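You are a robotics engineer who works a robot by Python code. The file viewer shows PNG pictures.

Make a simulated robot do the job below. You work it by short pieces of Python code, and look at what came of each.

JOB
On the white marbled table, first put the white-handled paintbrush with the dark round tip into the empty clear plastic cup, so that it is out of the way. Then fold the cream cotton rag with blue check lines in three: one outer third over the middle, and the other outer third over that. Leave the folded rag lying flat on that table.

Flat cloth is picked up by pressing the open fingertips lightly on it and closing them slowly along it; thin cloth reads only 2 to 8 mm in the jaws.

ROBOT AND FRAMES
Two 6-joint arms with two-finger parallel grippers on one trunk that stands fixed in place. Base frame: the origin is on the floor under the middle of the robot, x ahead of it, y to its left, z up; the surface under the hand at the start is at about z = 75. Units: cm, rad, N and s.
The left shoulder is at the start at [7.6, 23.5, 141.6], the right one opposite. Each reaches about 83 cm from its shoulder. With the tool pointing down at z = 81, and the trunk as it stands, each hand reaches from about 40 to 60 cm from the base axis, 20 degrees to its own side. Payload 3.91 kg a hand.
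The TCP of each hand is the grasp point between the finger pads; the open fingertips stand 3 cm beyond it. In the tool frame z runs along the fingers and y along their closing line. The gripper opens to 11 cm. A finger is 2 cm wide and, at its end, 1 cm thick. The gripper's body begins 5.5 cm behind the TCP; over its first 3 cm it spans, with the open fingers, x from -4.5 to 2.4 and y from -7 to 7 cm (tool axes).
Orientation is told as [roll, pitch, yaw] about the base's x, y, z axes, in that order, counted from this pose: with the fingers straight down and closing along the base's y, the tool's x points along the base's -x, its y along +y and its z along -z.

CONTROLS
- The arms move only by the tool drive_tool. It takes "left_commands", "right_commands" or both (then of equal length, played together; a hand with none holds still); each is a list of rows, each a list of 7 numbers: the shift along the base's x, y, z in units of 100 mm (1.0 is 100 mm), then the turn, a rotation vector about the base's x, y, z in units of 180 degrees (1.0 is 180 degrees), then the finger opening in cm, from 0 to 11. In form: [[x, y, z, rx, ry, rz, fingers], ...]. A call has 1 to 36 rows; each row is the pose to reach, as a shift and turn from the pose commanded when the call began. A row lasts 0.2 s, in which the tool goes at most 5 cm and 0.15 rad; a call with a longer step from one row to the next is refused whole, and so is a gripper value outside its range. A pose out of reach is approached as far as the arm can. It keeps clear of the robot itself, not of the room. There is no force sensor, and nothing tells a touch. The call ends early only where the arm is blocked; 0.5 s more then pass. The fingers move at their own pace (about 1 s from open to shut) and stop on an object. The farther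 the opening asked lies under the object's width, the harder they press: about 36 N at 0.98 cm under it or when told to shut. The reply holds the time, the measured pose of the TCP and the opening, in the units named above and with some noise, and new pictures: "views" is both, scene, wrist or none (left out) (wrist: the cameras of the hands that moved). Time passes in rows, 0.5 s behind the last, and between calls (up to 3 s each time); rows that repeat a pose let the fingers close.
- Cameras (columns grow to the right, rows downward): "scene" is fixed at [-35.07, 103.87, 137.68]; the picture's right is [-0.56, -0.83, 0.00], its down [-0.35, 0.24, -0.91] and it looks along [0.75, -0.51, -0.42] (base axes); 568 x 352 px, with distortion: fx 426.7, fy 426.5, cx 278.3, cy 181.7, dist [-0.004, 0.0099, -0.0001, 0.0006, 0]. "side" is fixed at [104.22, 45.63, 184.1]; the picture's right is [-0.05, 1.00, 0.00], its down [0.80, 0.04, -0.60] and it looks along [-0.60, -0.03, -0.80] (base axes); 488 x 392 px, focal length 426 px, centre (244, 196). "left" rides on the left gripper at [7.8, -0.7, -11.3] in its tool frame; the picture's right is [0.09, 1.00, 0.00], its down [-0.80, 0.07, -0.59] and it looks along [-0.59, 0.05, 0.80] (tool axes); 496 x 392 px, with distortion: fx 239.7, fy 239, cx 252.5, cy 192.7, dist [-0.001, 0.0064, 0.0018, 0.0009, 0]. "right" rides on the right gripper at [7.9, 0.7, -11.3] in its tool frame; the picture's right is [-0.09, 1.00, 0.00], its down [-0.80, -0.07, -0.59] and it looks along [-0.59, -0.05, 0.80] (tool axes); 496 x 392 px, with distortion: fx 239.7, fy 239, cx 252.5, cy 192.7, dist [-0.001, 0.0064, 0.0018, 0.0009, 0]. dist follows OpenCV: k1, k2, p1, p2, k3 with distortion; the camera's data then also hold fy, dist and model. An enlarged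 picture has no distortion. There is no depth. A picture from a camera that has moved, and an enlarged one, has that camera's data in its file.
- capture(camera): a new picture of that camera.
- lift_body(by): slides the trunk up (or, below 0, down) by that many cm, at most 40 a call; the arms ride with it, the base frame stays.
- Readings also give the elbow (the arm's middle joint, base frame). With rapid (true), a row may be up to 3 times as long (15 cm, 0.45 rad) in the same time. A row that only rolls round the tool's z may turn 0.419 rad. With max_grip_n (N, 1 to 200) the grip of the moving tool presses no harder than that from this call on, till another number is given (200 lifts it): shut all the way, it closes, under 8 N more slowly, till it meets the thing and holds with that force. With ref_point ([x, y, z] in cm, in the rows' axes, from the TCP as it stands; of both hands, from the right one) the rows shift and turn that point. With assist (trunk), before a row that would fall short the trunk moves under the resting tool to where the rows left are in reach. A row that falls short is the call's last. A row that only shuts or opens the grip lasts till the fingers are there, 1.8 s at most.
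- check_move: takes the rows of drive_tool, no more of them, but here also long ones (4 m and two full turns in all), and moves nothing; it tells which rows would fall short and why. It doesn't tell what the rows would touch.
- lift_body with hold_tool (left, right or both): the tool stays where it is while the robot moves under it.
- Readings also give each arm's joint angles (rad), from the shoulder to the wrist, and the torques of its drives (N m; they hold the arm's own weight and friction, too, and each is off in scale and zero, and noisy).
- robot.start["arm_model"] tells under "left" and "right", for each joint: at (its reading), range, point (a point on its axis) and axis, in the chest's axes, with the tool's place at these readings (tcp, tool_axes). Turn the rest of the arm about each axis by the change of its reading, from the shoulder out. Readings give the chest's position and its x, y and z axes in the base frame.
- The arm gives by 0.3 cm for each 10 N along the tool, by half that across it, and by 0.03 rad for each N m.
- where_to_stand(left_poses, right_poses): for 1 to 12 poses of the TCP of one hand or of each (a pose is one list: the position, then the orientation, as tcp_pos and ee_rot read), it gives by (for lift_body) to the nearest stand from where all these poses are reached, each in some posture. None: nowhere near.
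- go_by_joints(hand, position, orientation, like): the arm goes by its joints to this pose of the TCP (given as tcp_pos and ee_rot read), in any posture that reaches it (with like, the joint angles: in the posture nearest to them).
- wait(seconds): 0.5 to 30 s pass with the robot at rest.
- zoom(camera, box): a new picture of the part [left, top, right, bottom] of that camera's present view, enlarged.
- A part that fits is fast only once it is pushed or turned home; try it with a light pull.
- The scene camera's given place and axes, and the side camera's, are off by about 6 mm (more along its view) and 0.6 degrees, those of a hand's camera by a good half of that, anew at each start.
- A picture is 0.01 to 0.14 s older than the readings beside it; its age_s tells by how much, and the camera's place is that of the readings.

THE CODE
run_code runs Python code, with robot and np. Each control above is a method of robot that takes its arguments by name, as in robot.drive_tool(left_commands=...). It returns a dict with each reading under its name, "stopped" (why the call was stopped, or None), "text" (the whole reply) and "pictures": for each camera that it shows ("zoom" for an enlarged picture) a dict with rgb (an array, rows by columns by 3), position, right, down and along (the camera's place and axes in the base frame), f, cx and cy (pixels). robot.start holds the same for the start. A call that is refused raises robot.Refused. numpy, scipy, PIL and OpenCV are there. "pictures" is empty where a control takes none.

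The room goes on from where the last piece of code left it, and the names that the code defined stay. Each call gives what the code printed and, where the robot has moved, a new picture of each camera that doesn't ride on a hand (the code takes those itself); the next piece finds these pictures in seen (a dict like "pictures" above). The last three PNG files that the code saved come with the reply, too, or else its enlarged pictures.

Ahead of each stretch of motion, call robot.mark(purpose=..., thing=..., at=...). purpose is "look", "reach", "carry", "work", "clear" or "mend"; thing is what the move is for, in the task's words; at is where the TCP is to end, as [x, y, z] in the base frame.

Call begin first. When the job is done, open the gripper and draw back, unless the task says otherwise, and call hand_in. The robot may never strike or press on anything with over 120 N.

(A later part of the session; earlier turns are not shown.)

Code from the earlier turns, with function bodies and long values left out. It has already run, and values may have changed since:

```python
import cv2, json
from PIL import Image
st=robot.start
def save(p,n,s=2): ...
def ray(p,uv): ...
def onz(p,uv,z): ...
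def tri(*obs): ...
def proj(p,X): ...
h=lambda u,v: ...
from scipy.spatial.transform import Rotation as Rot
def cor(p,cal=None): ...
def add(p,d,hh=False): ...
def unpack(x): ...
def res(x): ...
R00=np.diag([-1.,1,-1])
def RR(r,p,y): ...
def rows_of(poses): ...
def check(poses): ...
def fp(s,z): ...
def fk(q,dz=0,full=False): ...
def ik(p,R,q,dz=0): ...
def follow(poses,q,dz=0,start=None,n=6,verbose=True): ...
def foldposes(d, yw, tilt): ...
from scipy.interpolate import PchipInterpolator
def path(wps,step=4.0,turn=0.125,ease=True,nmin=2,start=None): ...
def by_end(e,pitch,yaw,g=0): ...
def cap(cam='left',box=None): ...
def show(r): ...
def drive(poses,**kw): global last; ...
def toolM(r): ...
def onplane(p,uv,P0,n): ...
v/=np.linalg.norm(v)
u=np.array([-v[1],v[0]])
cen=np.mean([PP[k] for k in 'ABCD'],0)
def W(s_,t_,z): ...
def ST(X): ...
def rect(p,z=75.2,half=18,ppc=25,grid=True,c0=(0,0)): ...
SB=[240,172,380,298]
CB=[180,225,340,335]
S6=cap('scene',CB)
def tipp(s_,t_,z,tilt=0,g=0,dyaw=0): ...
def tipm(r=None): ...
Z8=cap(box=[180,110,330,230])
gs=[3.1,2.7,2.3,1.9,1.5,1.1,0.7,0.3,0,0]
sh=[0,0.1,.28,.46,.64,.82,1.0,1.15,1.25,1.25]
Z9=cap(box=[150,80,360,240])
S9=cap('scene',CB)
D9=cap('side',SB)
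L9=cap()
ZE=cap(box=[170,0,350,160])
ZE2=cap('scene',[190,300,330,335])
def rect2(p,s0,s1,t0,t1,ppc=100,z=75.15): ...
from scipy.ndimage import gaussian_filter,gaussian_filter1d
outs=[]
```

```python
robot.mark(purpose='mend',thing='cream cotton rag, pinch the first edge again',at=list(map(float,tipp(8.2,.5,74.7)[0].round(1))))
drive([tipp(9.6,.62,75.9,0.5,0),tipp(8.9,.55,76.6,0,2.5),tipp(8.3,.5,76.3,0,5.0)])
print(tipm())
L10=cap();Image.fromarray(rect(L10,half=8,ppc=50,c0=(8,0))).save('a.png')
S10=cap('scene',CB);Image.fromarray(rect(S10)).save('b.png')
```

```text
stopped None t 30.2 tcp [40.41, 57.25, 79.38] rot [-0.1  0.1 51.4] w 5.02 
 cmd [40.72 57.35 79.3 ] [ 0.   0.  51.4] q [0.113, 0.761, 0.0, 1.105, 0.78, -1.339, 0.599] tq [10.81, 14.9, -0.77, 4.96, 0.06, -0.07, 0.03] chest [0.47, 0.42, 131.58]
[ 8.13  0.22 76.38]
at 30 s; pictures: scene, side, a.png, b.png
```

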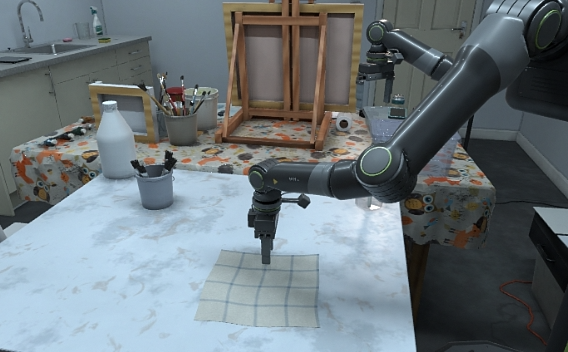

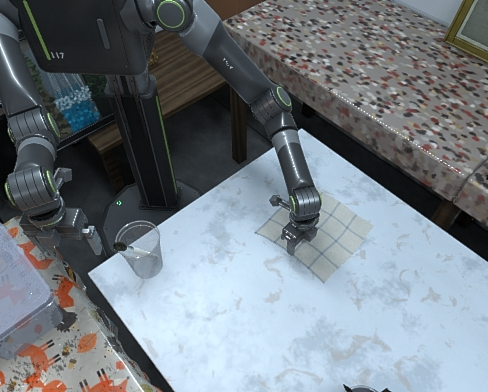

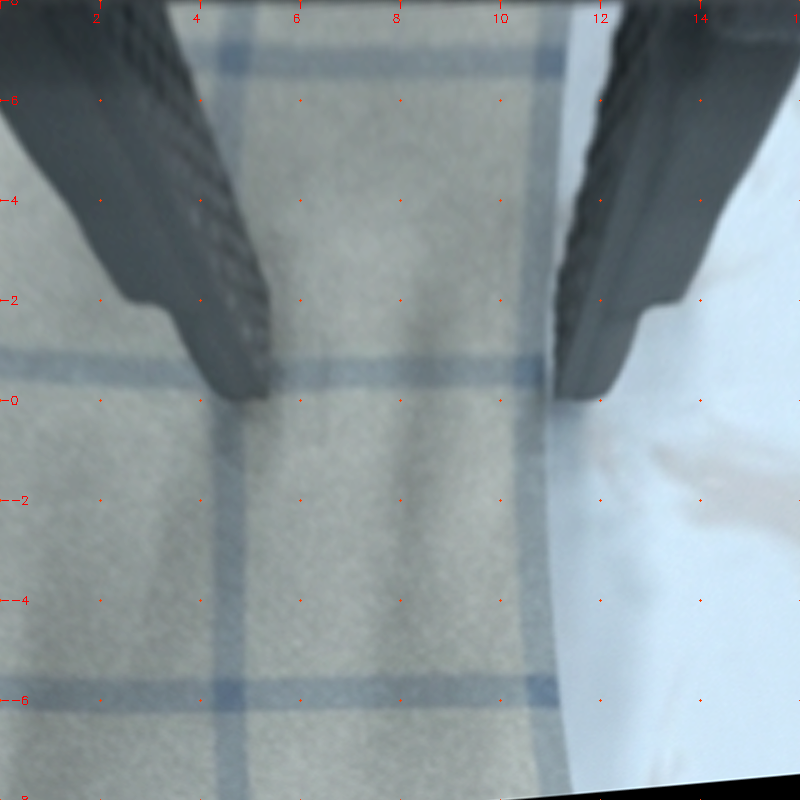

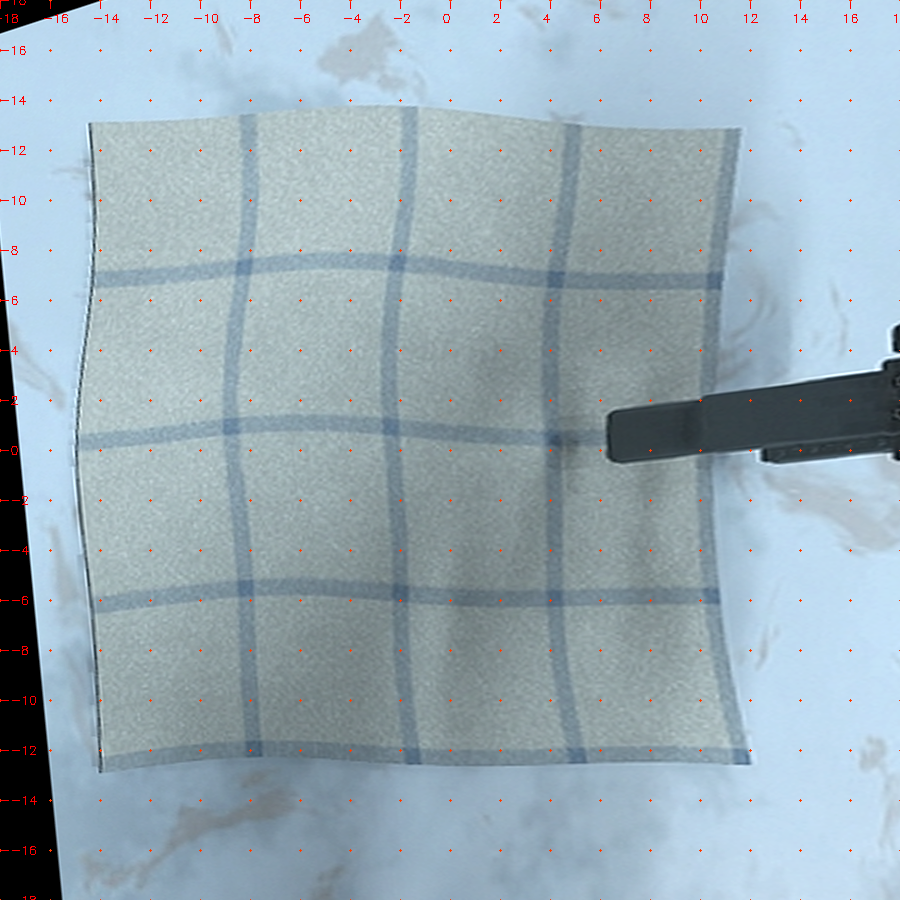

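```python
drive([tipp(7.85,.55,75.3,0,4.7),tipp(7.8,.55,74.68,0,4.7),tipp(7.8,.55,74.68,0,4.7)])
print(tipm());Za=cap(box=[170,100,340,235])
drive([tipp(7.8,.55,74.68,0,3.6),tipp(7.8,.55,74.68,0,2.5)])
print(tipm());Zb=cap(box=[170,100,340,235])
save(Za,'a.png');save(Zb,'b.png');save(cap('scene',[215,230,325,290]),'c.png')
```

```text
stopped None t 31.3 tcp [40.2, 57.64, 78.23] rot [-0.1  0.1 51.3] w 4.73 
 cmd [40.36 57.71 77.68] [ 0.   0.  51.4] q [0.129, 0.745, 0.0, 1.04, 0.775, -1.302, 0.56] tq [10.16, 12.08, -0.88, 3.59, 0.01, 0.23, -0.08] chest [0.49, 0.21, 131.59]
[ 7.72  0.4  75.23]
stopped None t 33.3 tcp [40.23, 57.45, 78.1] rot [ 0.1 -0.1 51.1] w 2.47 
 cmd [40.36 57.71 77.68] [ 0.   0.  51.4] q [0.129, 0.744, 0.0, 1.04, 0.77, -1.302, 0.562] tq [8.17, 11.61, -1.0, 3.4, -0.16, -0.04, -0.02] chest [0.51, 0.2, 131.59]
[ 7.85  0.27 75.1 ]
at 33 s; pictures: scene, side, a.png, b.png, c.png
```

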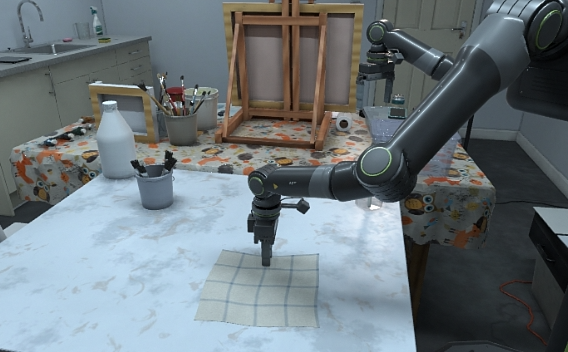

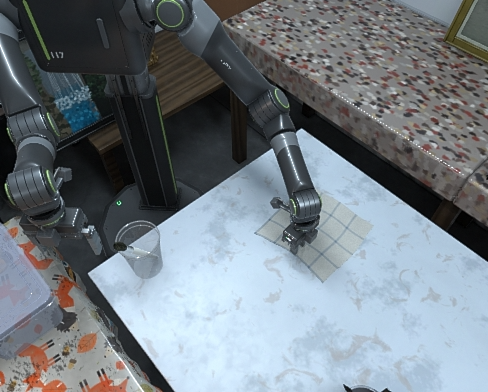

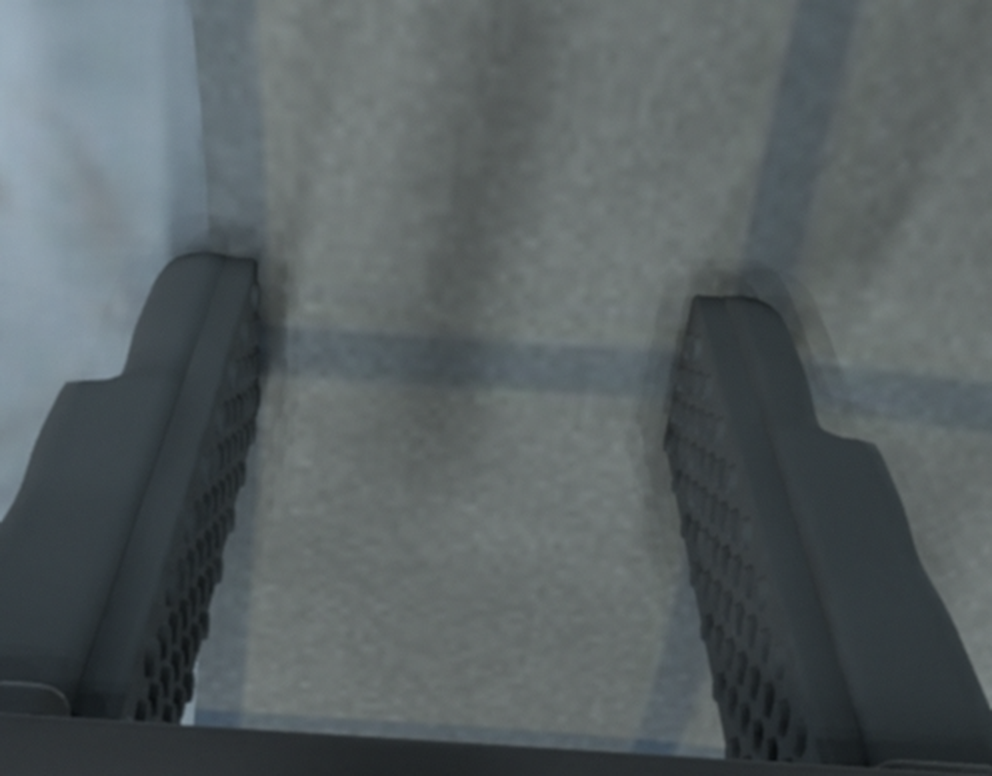

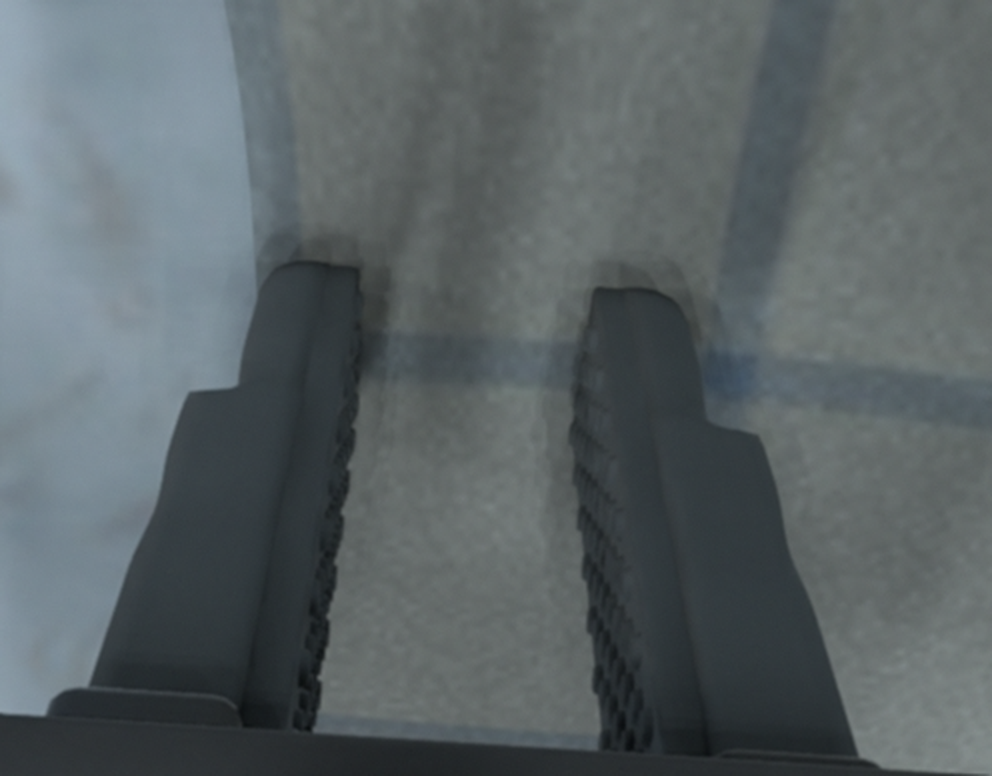

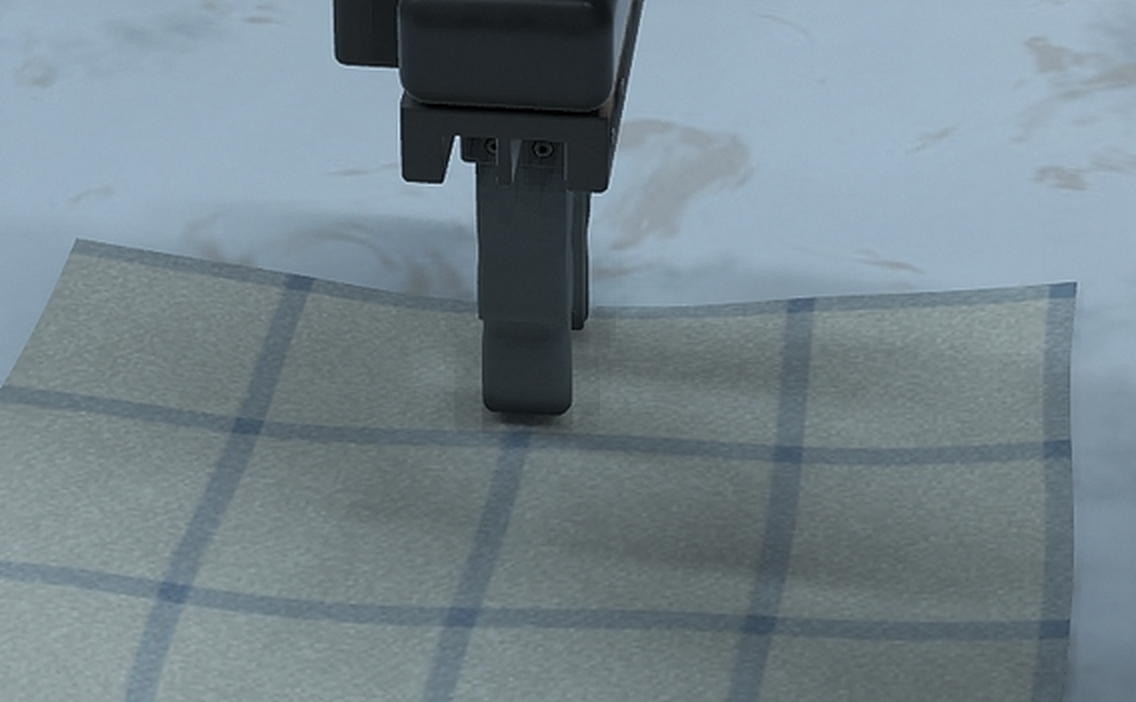

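```python
drive([tipp(7.8,.55,74.68,0,1.6),tipp(7.8,.55,74.68,0,.8),tipp(7.8,.55,74.68,0,0)])
print(tipm());Zb=cap(box=[170,100,340,235])
save(Zb,'b.png');save(cap('scene',[215,230,325,290]),'c.png');save(cap('side',[255,215,335,290]),'a.png')
```

```text
stopped None t 36.1 tcp [40.13, 57.65, 78.17] rot [-0.2 -0.2 51.3] w 0.0 
 cmd [40.36 57.71 77.68] [ 0.   0.  51.4] q [0.127, 0.745, 0.0, 1.042, 0.773, -1.299, 0.564] tq [8.31, 11.66, -1.06, 3.57, 0.08, 0.1, -0.06] chest [0.49, 0.21, 131.59]
[ 7.66  0.37 75.17]
at 36 s; pictures: scene, side, b.png, c.png, a.png
```

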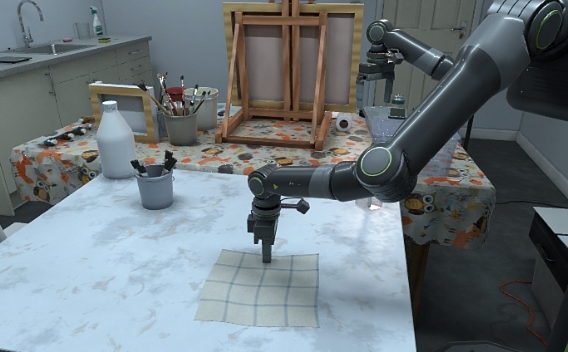

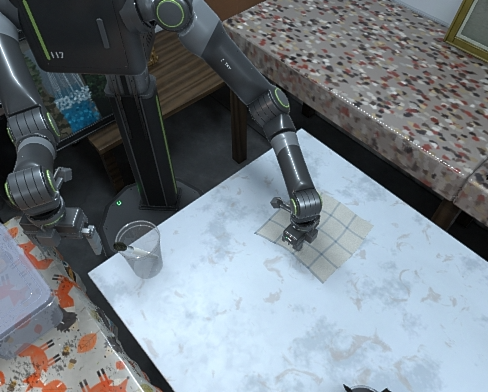

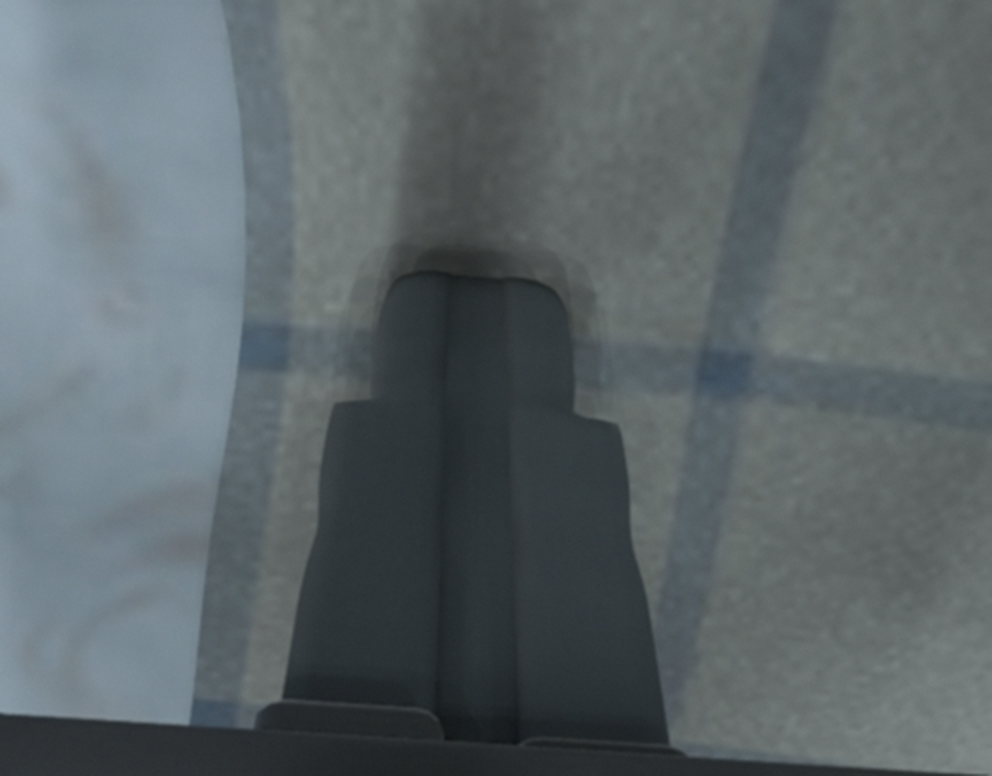

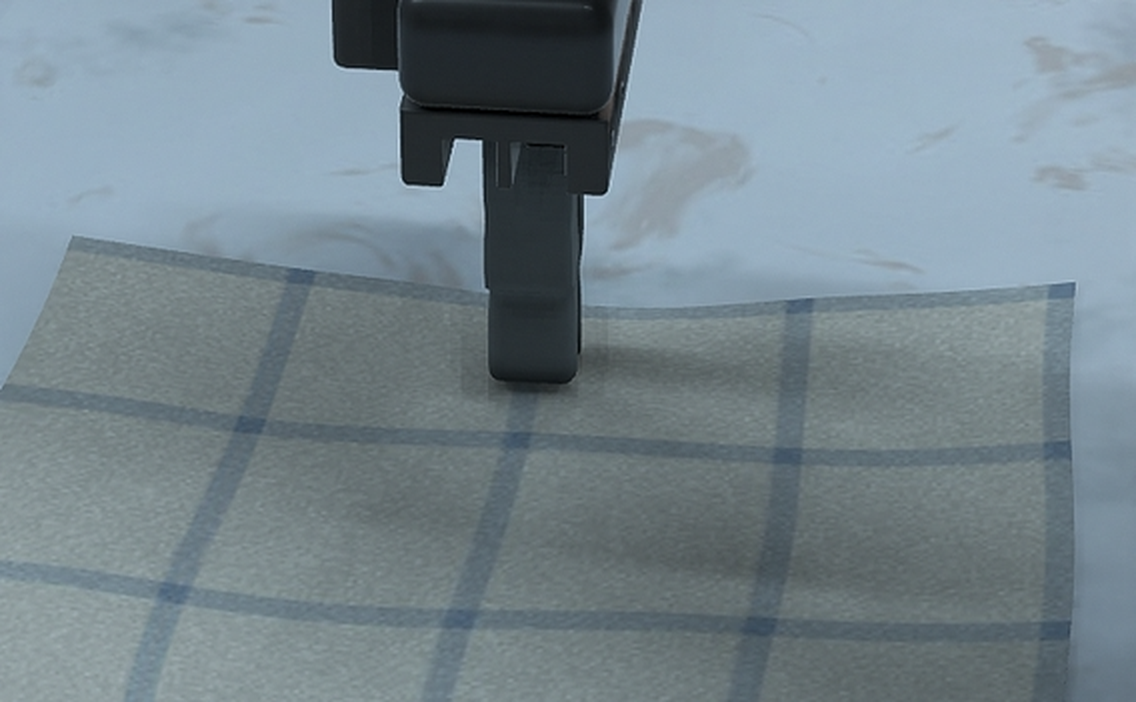

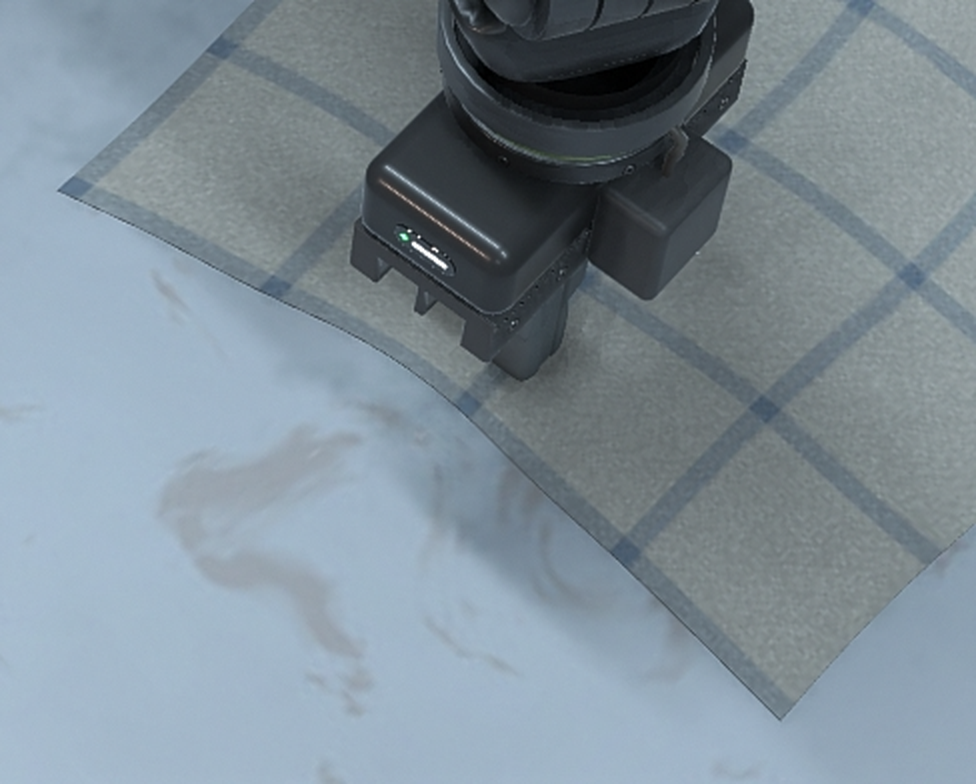

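```python
camT=np.array([7.8,-.7,-11.3])
# camera axes in tool frame, from the start picture
Mc=lambda p:np.stack([p['right'],p['down'],p['along']],1)
M0=Rot.from_euler('xyz',st['left_ee_rot']).as_matrix()@R00
CT=M0.T@Mc(st['pictures']['left']);cT=M0.T@(st['pictures']['left']['position']-np.array(st['left_tcp_pos']));print(CT,cT)
def tool_of(p):
    M=Mc(p)@np.linalg.inv(CT);return p['position']-M@cT,M
def tipz(p,w):
    P,M=tool_of(p);return [round(float(ST(P+M@[0,y,3])[2]),3) for y in(-w/2-.5,w/2+.5)]
for n,p,w in[('Z8',Z8,3.44),('Z9',Z9,0),('L9',L9,0),('ZE',ZE,0),('Za',Za,4.7),('Zb',Zb,0)]: print(n,tipz(p,w))
zs=np.array([tipz(cap(),0) for i in range(12)]);print(zs.T,zs.mean(0))
Zc=cap(box=[210,130,295,195]);save(Zc,'a.png')
Sc=cap('scene',[245,245,290,273]);save(Sc,'b.png')
Image.fromarray(rect(cap('scene',CB))).save('c.png')
```

```text
[[ 0.087 -0.801 -0.593]
 [ 0.996  0.07   0.051]
 [ 0.001 -0.595  0.804]] [  7.712  -0.571 -11.433]
Z8 [75.02, 75.022]
Z9 [75.048, 75.068]
L9 [75.048, 75.068]
ZE [75.048, 75.068]
Za [75.024, 75.011]
Zb [75.037, 75.036]
[[75.037 75.037 75.037 75.037 75.037 75.037 75.037 75.037 75.037 75.037 75.037 75.037]
 [75.036 75.036 75.036 75.036 75.036 75.036 75.036 75.036 75.036 75.036 75.036 75.036]] [75.037 75.036]
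at 36 s; pictures: a.png, b.png, c.png
```

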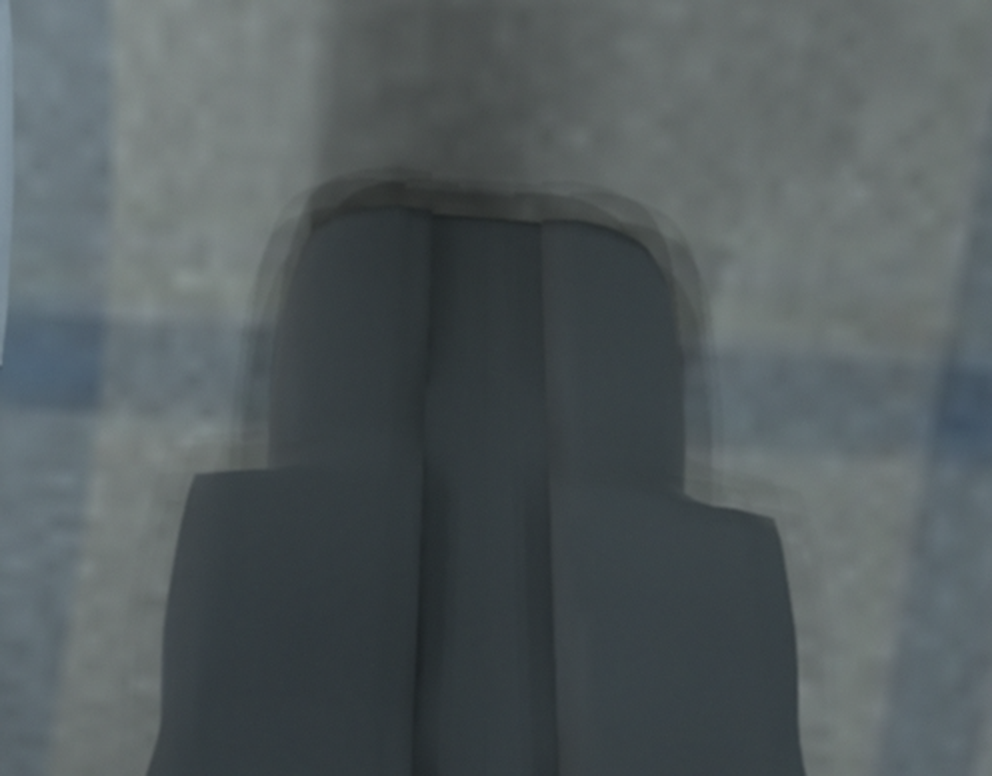

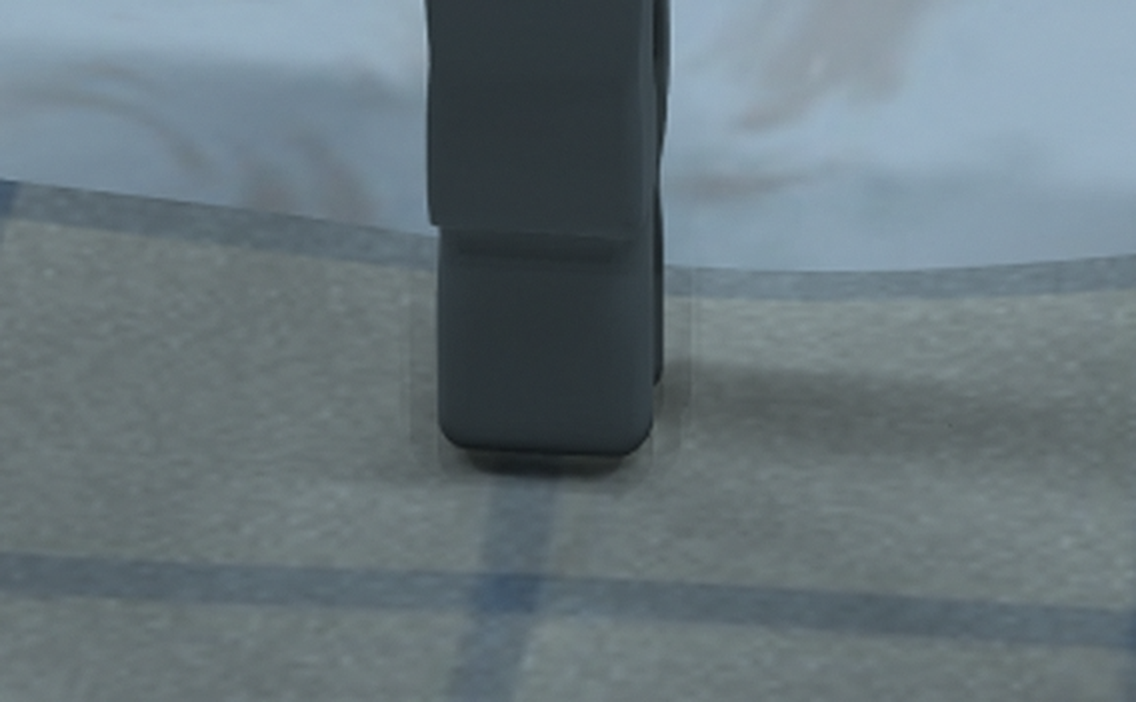

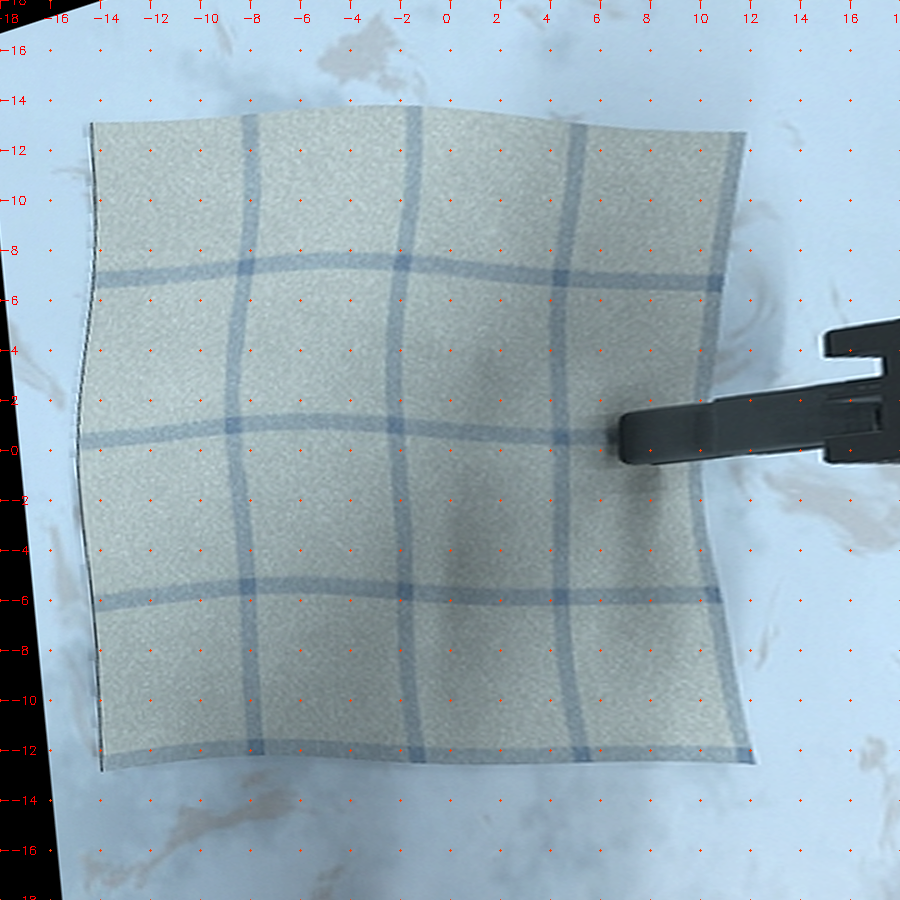

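```python
import time
from PIL import ImageDraw
class Cloth:
    def __init__(s,N=10,Lb=1.0,km=3e4,mu=.5,L=26.):
        s.N=N;s.h=L/(N-1);a=np.linspace(-L/2,L/2,N);S,T=np.meshgrid(a,a,indexing='ij')
        s.x=np.stack([S,T,0*S],-1).reshape(-1,3);s.x0=s.x.copy();s.v=0*s.x;I=lambda i,j:i*N+j;s.I=I
        tr=[]
        for i in range(N-1):
            for j in range(N-1): tr+=[(I(i,j),I(i+1,j),I(i+1,j+1)),(I(i,j),I(i+1,j+1),I(i,j+1))]
        s.tr=np.array(tr);E={}
        for t in tr:
            for k in range(3): E.setdefault(tuple(sorted((t[k],t[(k+1)%3]))),[]).append((t[k],t[(k+1)%3],t[(k+2)%3]))
        s.E=np.array(list(E));s.l0=np.linalg.norm(s.x[s.E[:,0]]-s.x[s.E[:,1]],axis=1)
        s.H=np.array([(a[0][2],a[1][2],a[0][0],a[0][1]) for a in E.values() if len(a)==2])
        e=np.linalg.norm(s.x[s.H[:,2]]-s.x[s.H[:,3]],axis=1)
        s.kb=981*Lb**3/s.h**2*e**2/s.h**2*0.6;s.km=km;s.mu=mu;s.th=np.zeros(len(s.H))
        import scipy.sparse as sp
        n=len(s.E);s.D=sp.csr_matrix((np.r_[np.ones(n),-np.ones(n)],(np.r_[s.E[:,0],s.E[:,1]],np.r_[range(n),range(n)])),shape=(N*N,n))
        m=len(s.H);s.B=sp.csr_matrix((np.ones(4*m),(s.H.T.ravel(),np.arange(4*m))),shape=(N*N,4*m))
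    def step(s,pin=None,dt=.002):
        x,v_=s.x,s.v;d=x[s.E[:,1]]-x[s.E[:,0]];l=np.linalg.norm(d,axis=1)+1e-9;n=d/l[:,None]
        f=s.km*(l-s.l0)+40*np.einsum('ij,ij->i',v_[s.E[:,1]]-v_[s.E[:,0]],n);a=s.D@(n*f[:,None])
        x1,x2,x3,x4=[x[s.H[:,k]] for k in range(4)];dot=lambda a,b:np.einsum('ij,ij->i',a,b)
        N1=np.cross(x1-x3,x1-x4);N2=np.cross(x2-x4,x2-x3);Ev=x4-x3;e=np.linalg.norm(Ev,axis=1)+1e-6
        A1=N1/(dot(N1,N1)+1)[:,None];A2=N2/(dot(N2,N2)+1)[:,None]
        th=np.arctan2(dot(np.cross(N1,N2),Ev)/e,dot(N1,N2));s.th=s.th+(th-s.th+np.pi)%(2*np.pi)-np.pi
        c=(s.kb*np.clip(s.th,-3.5,3.5))[:,None];e_=e[:,None]
        U=np.vstack([c*e_*A1,c*e_*A2,c*(dot(x1-x4,Ev)[:,None]*A1+dot(x2-x4,Ev)[:,None]*A2)/e_,-c*(dot(x1-x3,Ev)[:,None]*A1+dot(x2-x3,Ev)[:,None]*A2)/e_])
        a+=s.B@U;a[:,2]-=981;a-=3*v_;v_+=dt*a
        j=np.maximum(0,-(x[:,2]+dt*v_[:,2]))/dt;v_[:,2]+=j;vt=np.linalg.norm(v_[:,:2],axis=1)+1e-9
        v_[:,:2]*=np.maximum(0,1-s.mu*j/vt)[:,None]
        if pin is not None: v_[pin[0]]=(pin[1]-x[pin[0]])/dt
        x+=dt*v_
    def draw(s,pp=8):
        im=Image.new('RGB',(32*pp,42*pp),'white');d=ImageDraw.Draw(im)
        for t in sorted(s.tr,key=lambda t:s.x[t,2].mean()+1e-2*np.abs(s.x[t,0]-s.x0[t,0]).mean()):
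            P=s.x[t];up=np.cross(P[1]-P[0],P[2]-P[0])[2]>0
            d.polygon([((p[0]+16)*pp,(16-p[1])*pp) for p in P],fill=(200,200,170) if up else (130,160,220),outline=(90,90,90))
        for a,b in s.E: d.line([((s.x[k,0]+16)*pp,(41-s.x[k,2])*pp) for k in(a,b)],fill=(0,0,0))
        ed=[s.I(s.N-1,j) for j in range(s.N)];d.line([((s.x[k,0]+16)*pp,(16-s.x[k,1])*pp) for k in ed],fill=(255,0,0),width=2)
        return np.array(im)
def rot_u(a):
    a=np.radians(a);return np.array([[np.cos(a),0,-np.sin(a)],[0,1,0],[np.sin(a),0,np.cos(a)]])
def run(c,ids,tgt,ref,way,T=2.,settle=1.):
    x0=c.x[ids].copy();n=400
    for k in range(n):
        f=(k+1)/n;p=x0+(tgt-x0)*f;p[:,2]=x0[:,2]+(tgt[:,2]-x0[:,2])*np.sqrt(1-(1-f)**2);c.step((ids,p))
    way=np.array([list(ref)+[0]]+way,float);dd=np.r_[0,np.cumsum(np.linalg.norm(np.diff(way[:,:3],axis=0),axis=1)+.3)];F=PchipInterpolator(dd/dd[-1],way);n=int(T/.002);Y=F((np.arange(n)+1)/n)
    for y in Y: pin=(ids,y[:3]+(tgt-ref)@rot_u(y[3]).T);c.step(pin)
    for k in range(100):c.step(pin)
    a=c.draw()
    for k in range(int(settle/.002)):c.step()
    return a,c.draw()
t0=time.time();rows=[]
for opt in(1,2):
  ims=[]
  for Lb in(.6,1.2,1.8):
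    c=Cloth(Lb=Lb);I=c.I;hh=c.h
    if opt==1:
        ids=[I(9,3),I(9,4),I(9,5),I(9,6),I(8,4)];tgt=np.array([[13,-1,0],[13,-.3,2.6],[13,.3,2.6],[13,1,0],[10.3,-.3,1.5]]);ref=np.array([12.5,0,0])
        way=[[10,0,5.5,25],[4.3,0,9,60],[-.5,0,7,90],[-2.5,0,3.5,95]]
    else:
        ids=[I(9,4),I(9,5),I(8,4),I(8,5),I(7,4),I(7,5)];tgt=np.array([[10.3,-1.45,0],[10.3,1.45,0],[10.1,-1.45,2.8],[10.1,1.45,2.8],[9.9,-1.45,0],[9.9,1.45,0]]);ref=np.array([10.1,0,0])
        way=[[7,0,4,0],[3,0,5,15],[1,0,3.5,35],[.6,0,1.5,45]]
    ims+=run(c,ids,tgt,ref,way)
  rows.append(np.hstack(ims))
Image.fromarray(np.vstack(rows)).save('a.png');print(time.time()-t0)
```

```text
12.189880132675171
at 36 s; pictures: a.png
```

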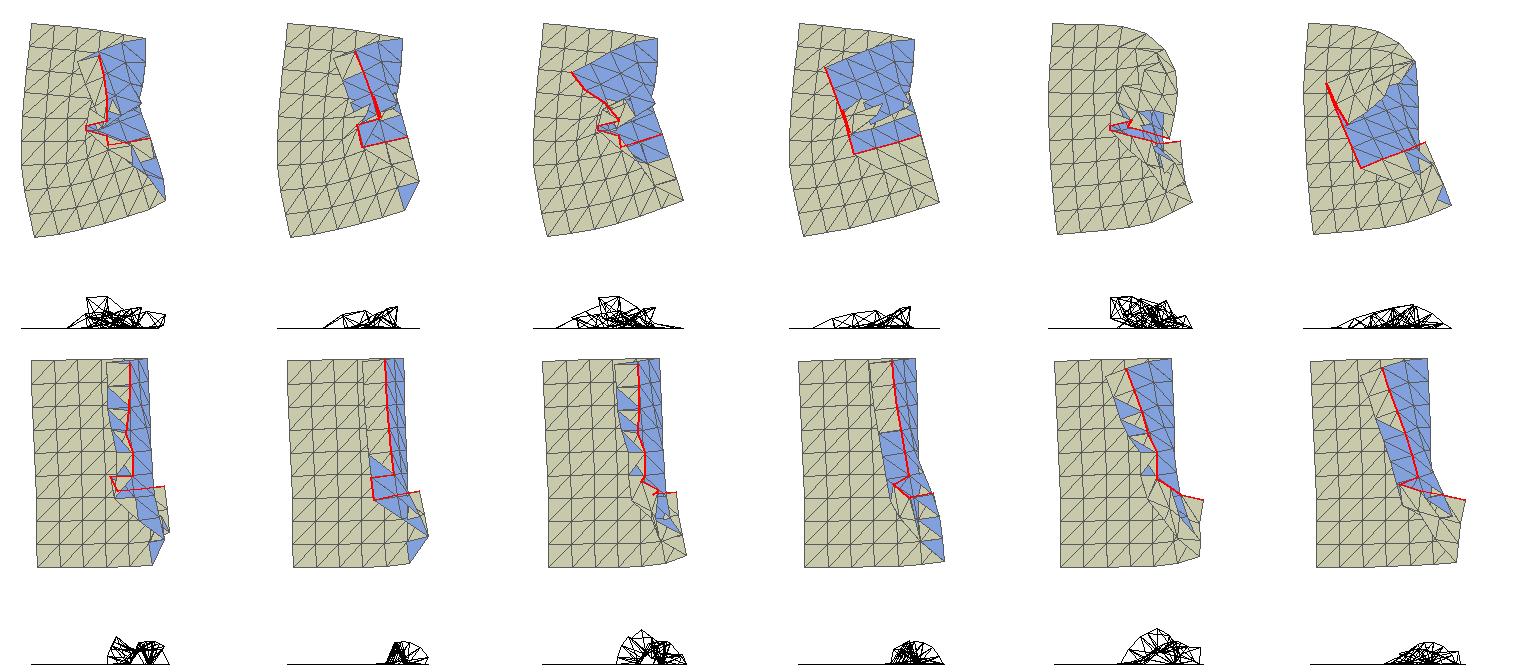

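```python
def flowmap(pa,pb,box,ppc=25):
    A,S,T=rect2(pa,*box,ppc=ppc);B,_,_=rect2(pb,*box,ppc=ppc)
    def hp(im):
        g=cv2.cvtColor(im,cv2.COLOR_RGB2GRAY).astype('f');g=gaussian_filter(g,.8)-gaussian_filter(g,10);return np.clip(128+g*8,0,255).astype('uint8')
    a,b=hp(A),hp(B)
    dis=cv2.DISOpticalFlow_create(cv2.DISOPTICAL_FLOW_PRESET_MEDIUM);dis.setFinestScale(0);dis.setPatchSize(20);dis.setPatchStride(3)
    f0=np.zeros(a.shape+(2,),'f');f0[...,0]=-1.1*ppc
    M=np.float32([[1,0,1.2*ppc],[0,1,0]]);b2=cv2.warpAffine(b,M,b.shape[::-1])
    f=dis.calc(a,b2,None)/ppc;f[...,0]-=1.2
    return f,a,b2
Dn=cap('side',SB);Sn=cap('scene',CB)
ims=[]
for pa_,pb_ in[(S6,Sn),(S6,S9)]:
    f,a,b=flowmap(pa_,pb_,(-6,14,-14,14))
    ex=np.gradient(gaussian_filter(f[...,0],6),axis=1)*25;ey=np.gradient(gaussian_filter(f[...,0],6),axis=0)*25
    col=lambda e,s_:cv2.applyColorMap(np.clip(128+e/s_*128,0,255).astype('uint8'),cv2.COLORMAP_JET)[::-1,:,::-1]
    ims.append(np.hstack([np.dstack([b[::-1]]*3),col(ex,.3),col(ey,.2)]))
Image.fromarray(np.vstack(ims)).save('a.png')
```

```text
at 36 s; pictures: a.png
```

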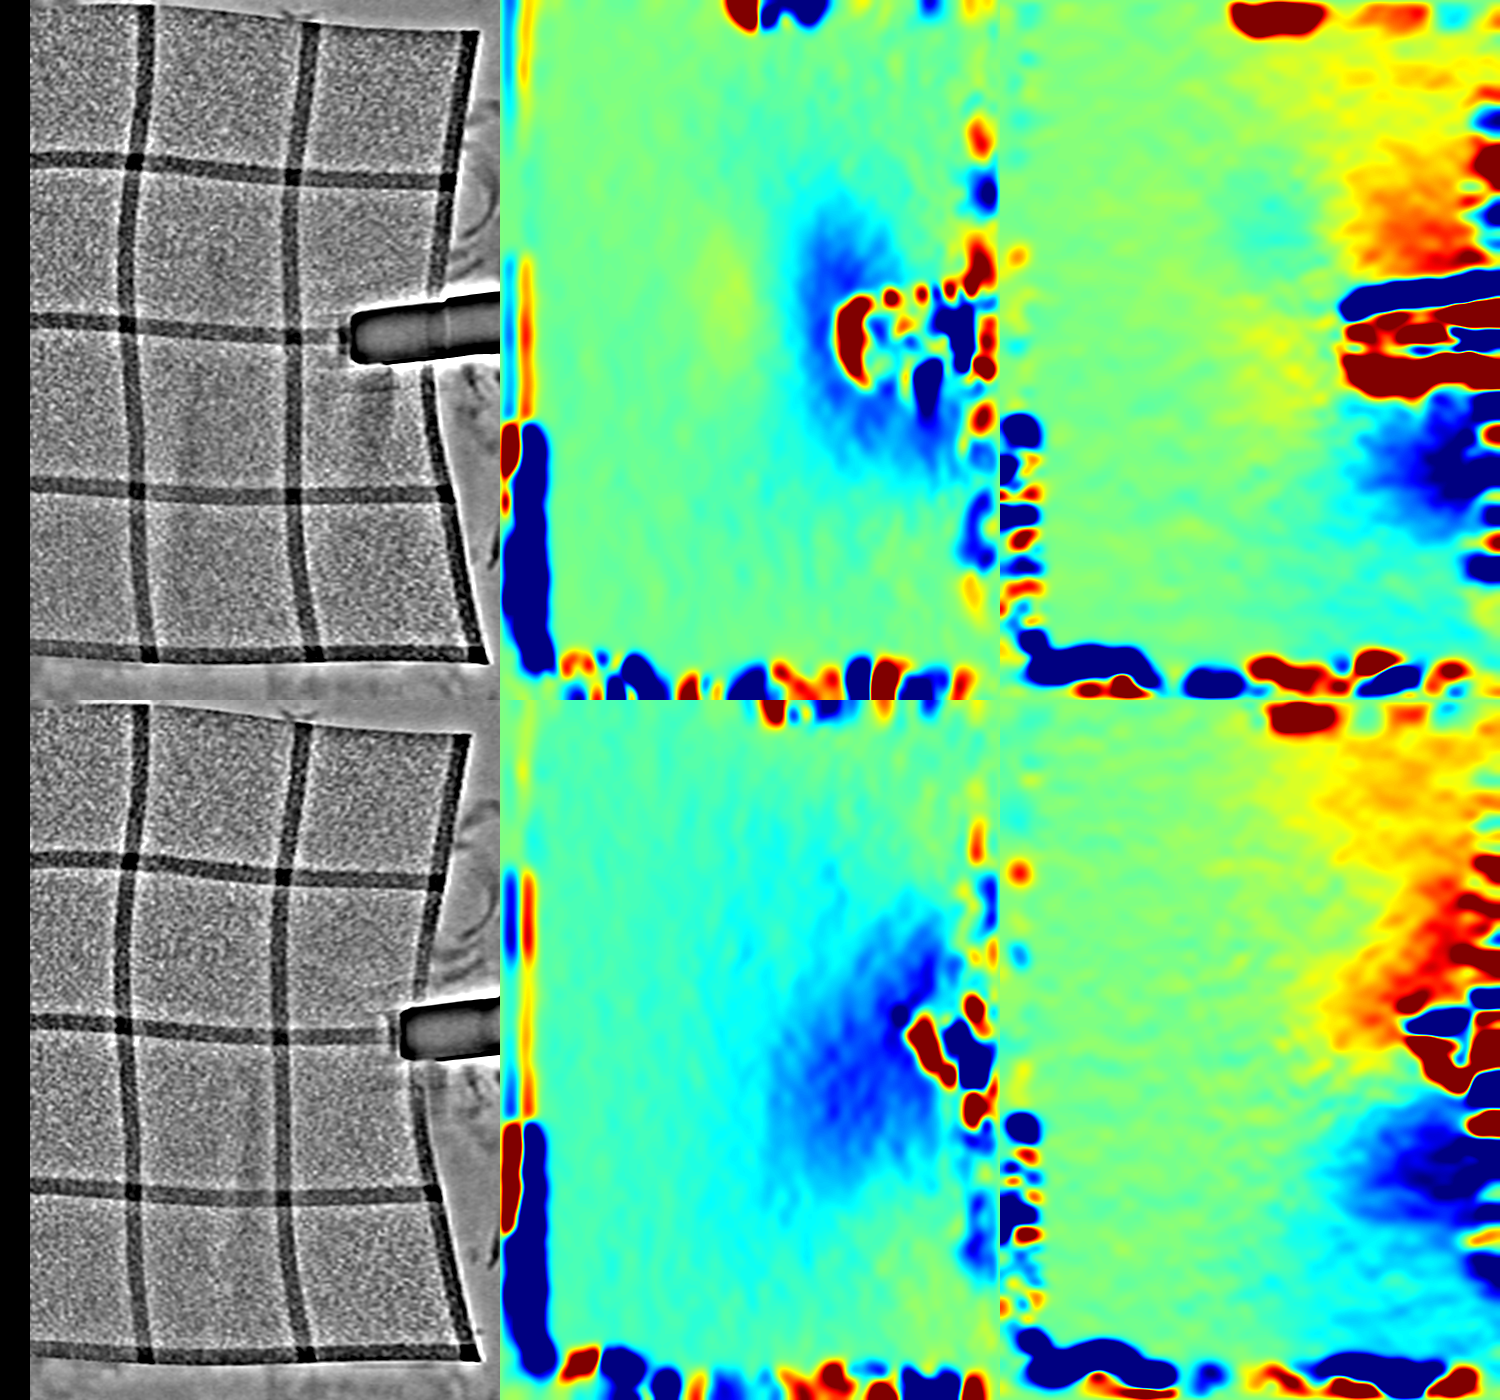

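```python
def sim_edge(N,Lb,way,cols=None,km=3e4,T=2.5,log=None):
    c=Cloth(N=N,Lb=Lb,km=km);I=c.I;cols=cols or ([N//2-1,N//2] if N%2==0 else [N//2])
    e=[I(N-1,j) for j in cols];r1=[I(N-2,j) for j in cols];x0=c.x[e].copy();hh=c.h
    n=500
    for k in range(n):
        f=(k+1)/n;b=f*np.pi/2;c.step((e,x0+[-hh*(1-np.cos(b))-1.0*min(1,3*f),0,hh*np.sin(b)]))
    im0=c.draw();ids=e+r1;ref=c.x[e].mean(0);P=np.vstack([c.x[e],c.x[e]-[0,0,hh*.97]])
    way=np.array([list(ref)+[0]]+way,float);dd=np.r_[0,np.cumsum(np.linalg.norm(np.diff(way[:,:3],axis=0),axis=1)+.3)];F=PchipInterpolator(dd/dd[-1],way);n=int(T/.002);Y=F((np.arange(n)+1)/n)
    for k,y in enumerate(Y):
        pin=(ids,y[:3]+(P-ref)@rot_u(y[3]).T);c.step(pin)
        if k==n//2: im1=c.draw()
    for k in range(100):c.step(pin)
    a=c.draw()
    for k in range(500):c.step()
    return [im0,im1,a,c.draw()]
rows=[]
for N in(8,9,10):
  ims=[]
  for Lb in(.6,1.5):
    ims+=sim_edge(N,Lb,[[6,0,8,0],[1.5,0,9.3,20],[-2.5,0,7,42],[-4,0,3.5,45]])
  rows.append(np.hstack(ims))
Image.fromarray(np.vstack(rows)).save('a.png')
```

```text
at 36 s; pictures: none, as the robot has not moved
```

View /workdir/runs/start0/a.png

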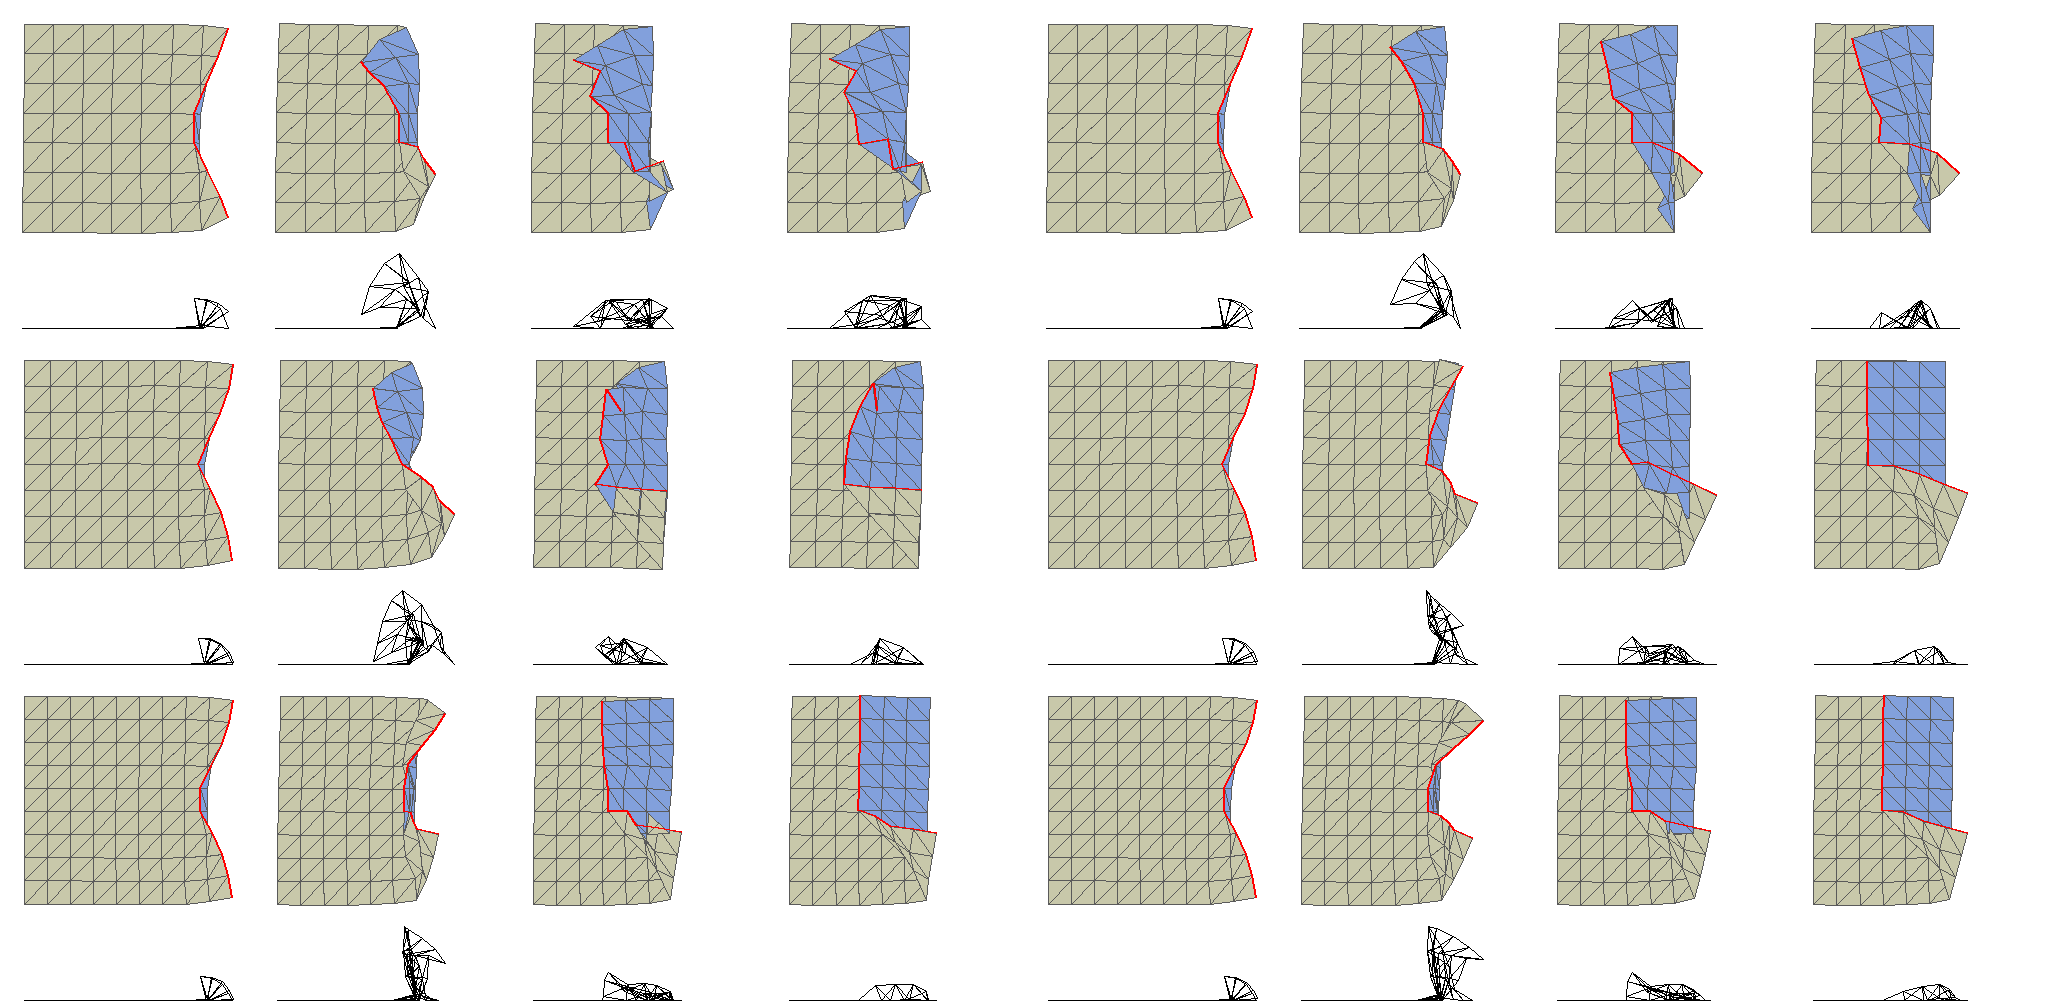

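```python
def flow2(pa,pb,z=75.17,ppc=25,box=(-15,14,-14,14)):
    A,S,T=rect2(pa,*box,ppc=ppc,z=z);B,_,_=rect2(pb,*box,ppc=ppc,z=z)
    def hp(im):
        g=np.log(cv2.cvtColor(im,cv2.COLOR_RGB2GRAY).astype('f')+5);g=gaussian_filter(g,.7)-gaussian_filter(g,6);return np.clip(128+g*900,0,255).astype('uint8')
    a,b=hp(A),hp(B)
    dis=cv2.DISOpticalFlow_create(cv2.DISOPTICAL_FLOW_PRESET_MEDIUM);dis.setFinestScale(0);dis.setPatchSize(16);dis.setPatchStride(2)
    f=np.zeros(a.shape+(2,),'f');f[...,0]=-1.2*ppc
    gx,gy=np.meshgrid(np.arange(a.shape[1],dtype='f'),np.arange(a.shape[0],dtype='f'))
    for it in range(3):
        b2=cv2.remap(b,gx+f[...,0],gy+f[...,1],cv2.INTER_CUBIC);df=dis.calc(a,b2,None)
        f=np.dstack([gaussian_filter(cv2.medianBlur((f+df)[...,k].copy(),5),3) for k in(0,1)])
    b2=cv2.remap(b,gx+f[...,0],gy+f[...,1],cv2.INTER_CUBIC)
    aa=a.astype('f')-gaussian_filter(a.astype('f'),3);bb=b2.astype('f')-gaussian_filter(b2.astype('f'),3)
    ncc=gaussian_filter(aa*bb,6)/np.sqrt(gaussian_filter(aa*aa,6)*gaussian_filter(bb*bb,6)+1e-6)
    return f/ppc,ncc,S,T
FL={'a1':flow2(S6,S9),'a2':flow2(S6,Sn),'r':flow2(S6,S10)}
ims=[]
for k,(f,ncc,S,T) in FL.items():
    g=lambda a,ax:np.gradient(gaussian_filter(a,5),axis=ax)*25
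    exx=g(f[...,0],1);eyy=g(f[...,1],0);exy=(g(f[...,0],0)+g(f[...,1],1))/2
    row=[]
    for e in(exx,eyy,(exx+eyy)/2+exy,(exx+eyy)/2-exy):
        im=cv2.applyColorMap(np.clip(128+e/.2*128,0,255).astype('uint8'),cv2.COLORMAP_JET)[:,:,::-1].copy();im[ncc<.35]=0
        row.append(im[::-1,300:])
    ims.append(np.hstack(row))
im=np.vstack(ims);Image.fromarray(im).resize((im.shape[1]*2//3,im.shape[0]*2//3)).save('strain.png')
```

```text
at 36 s; pictures: strain.png
```

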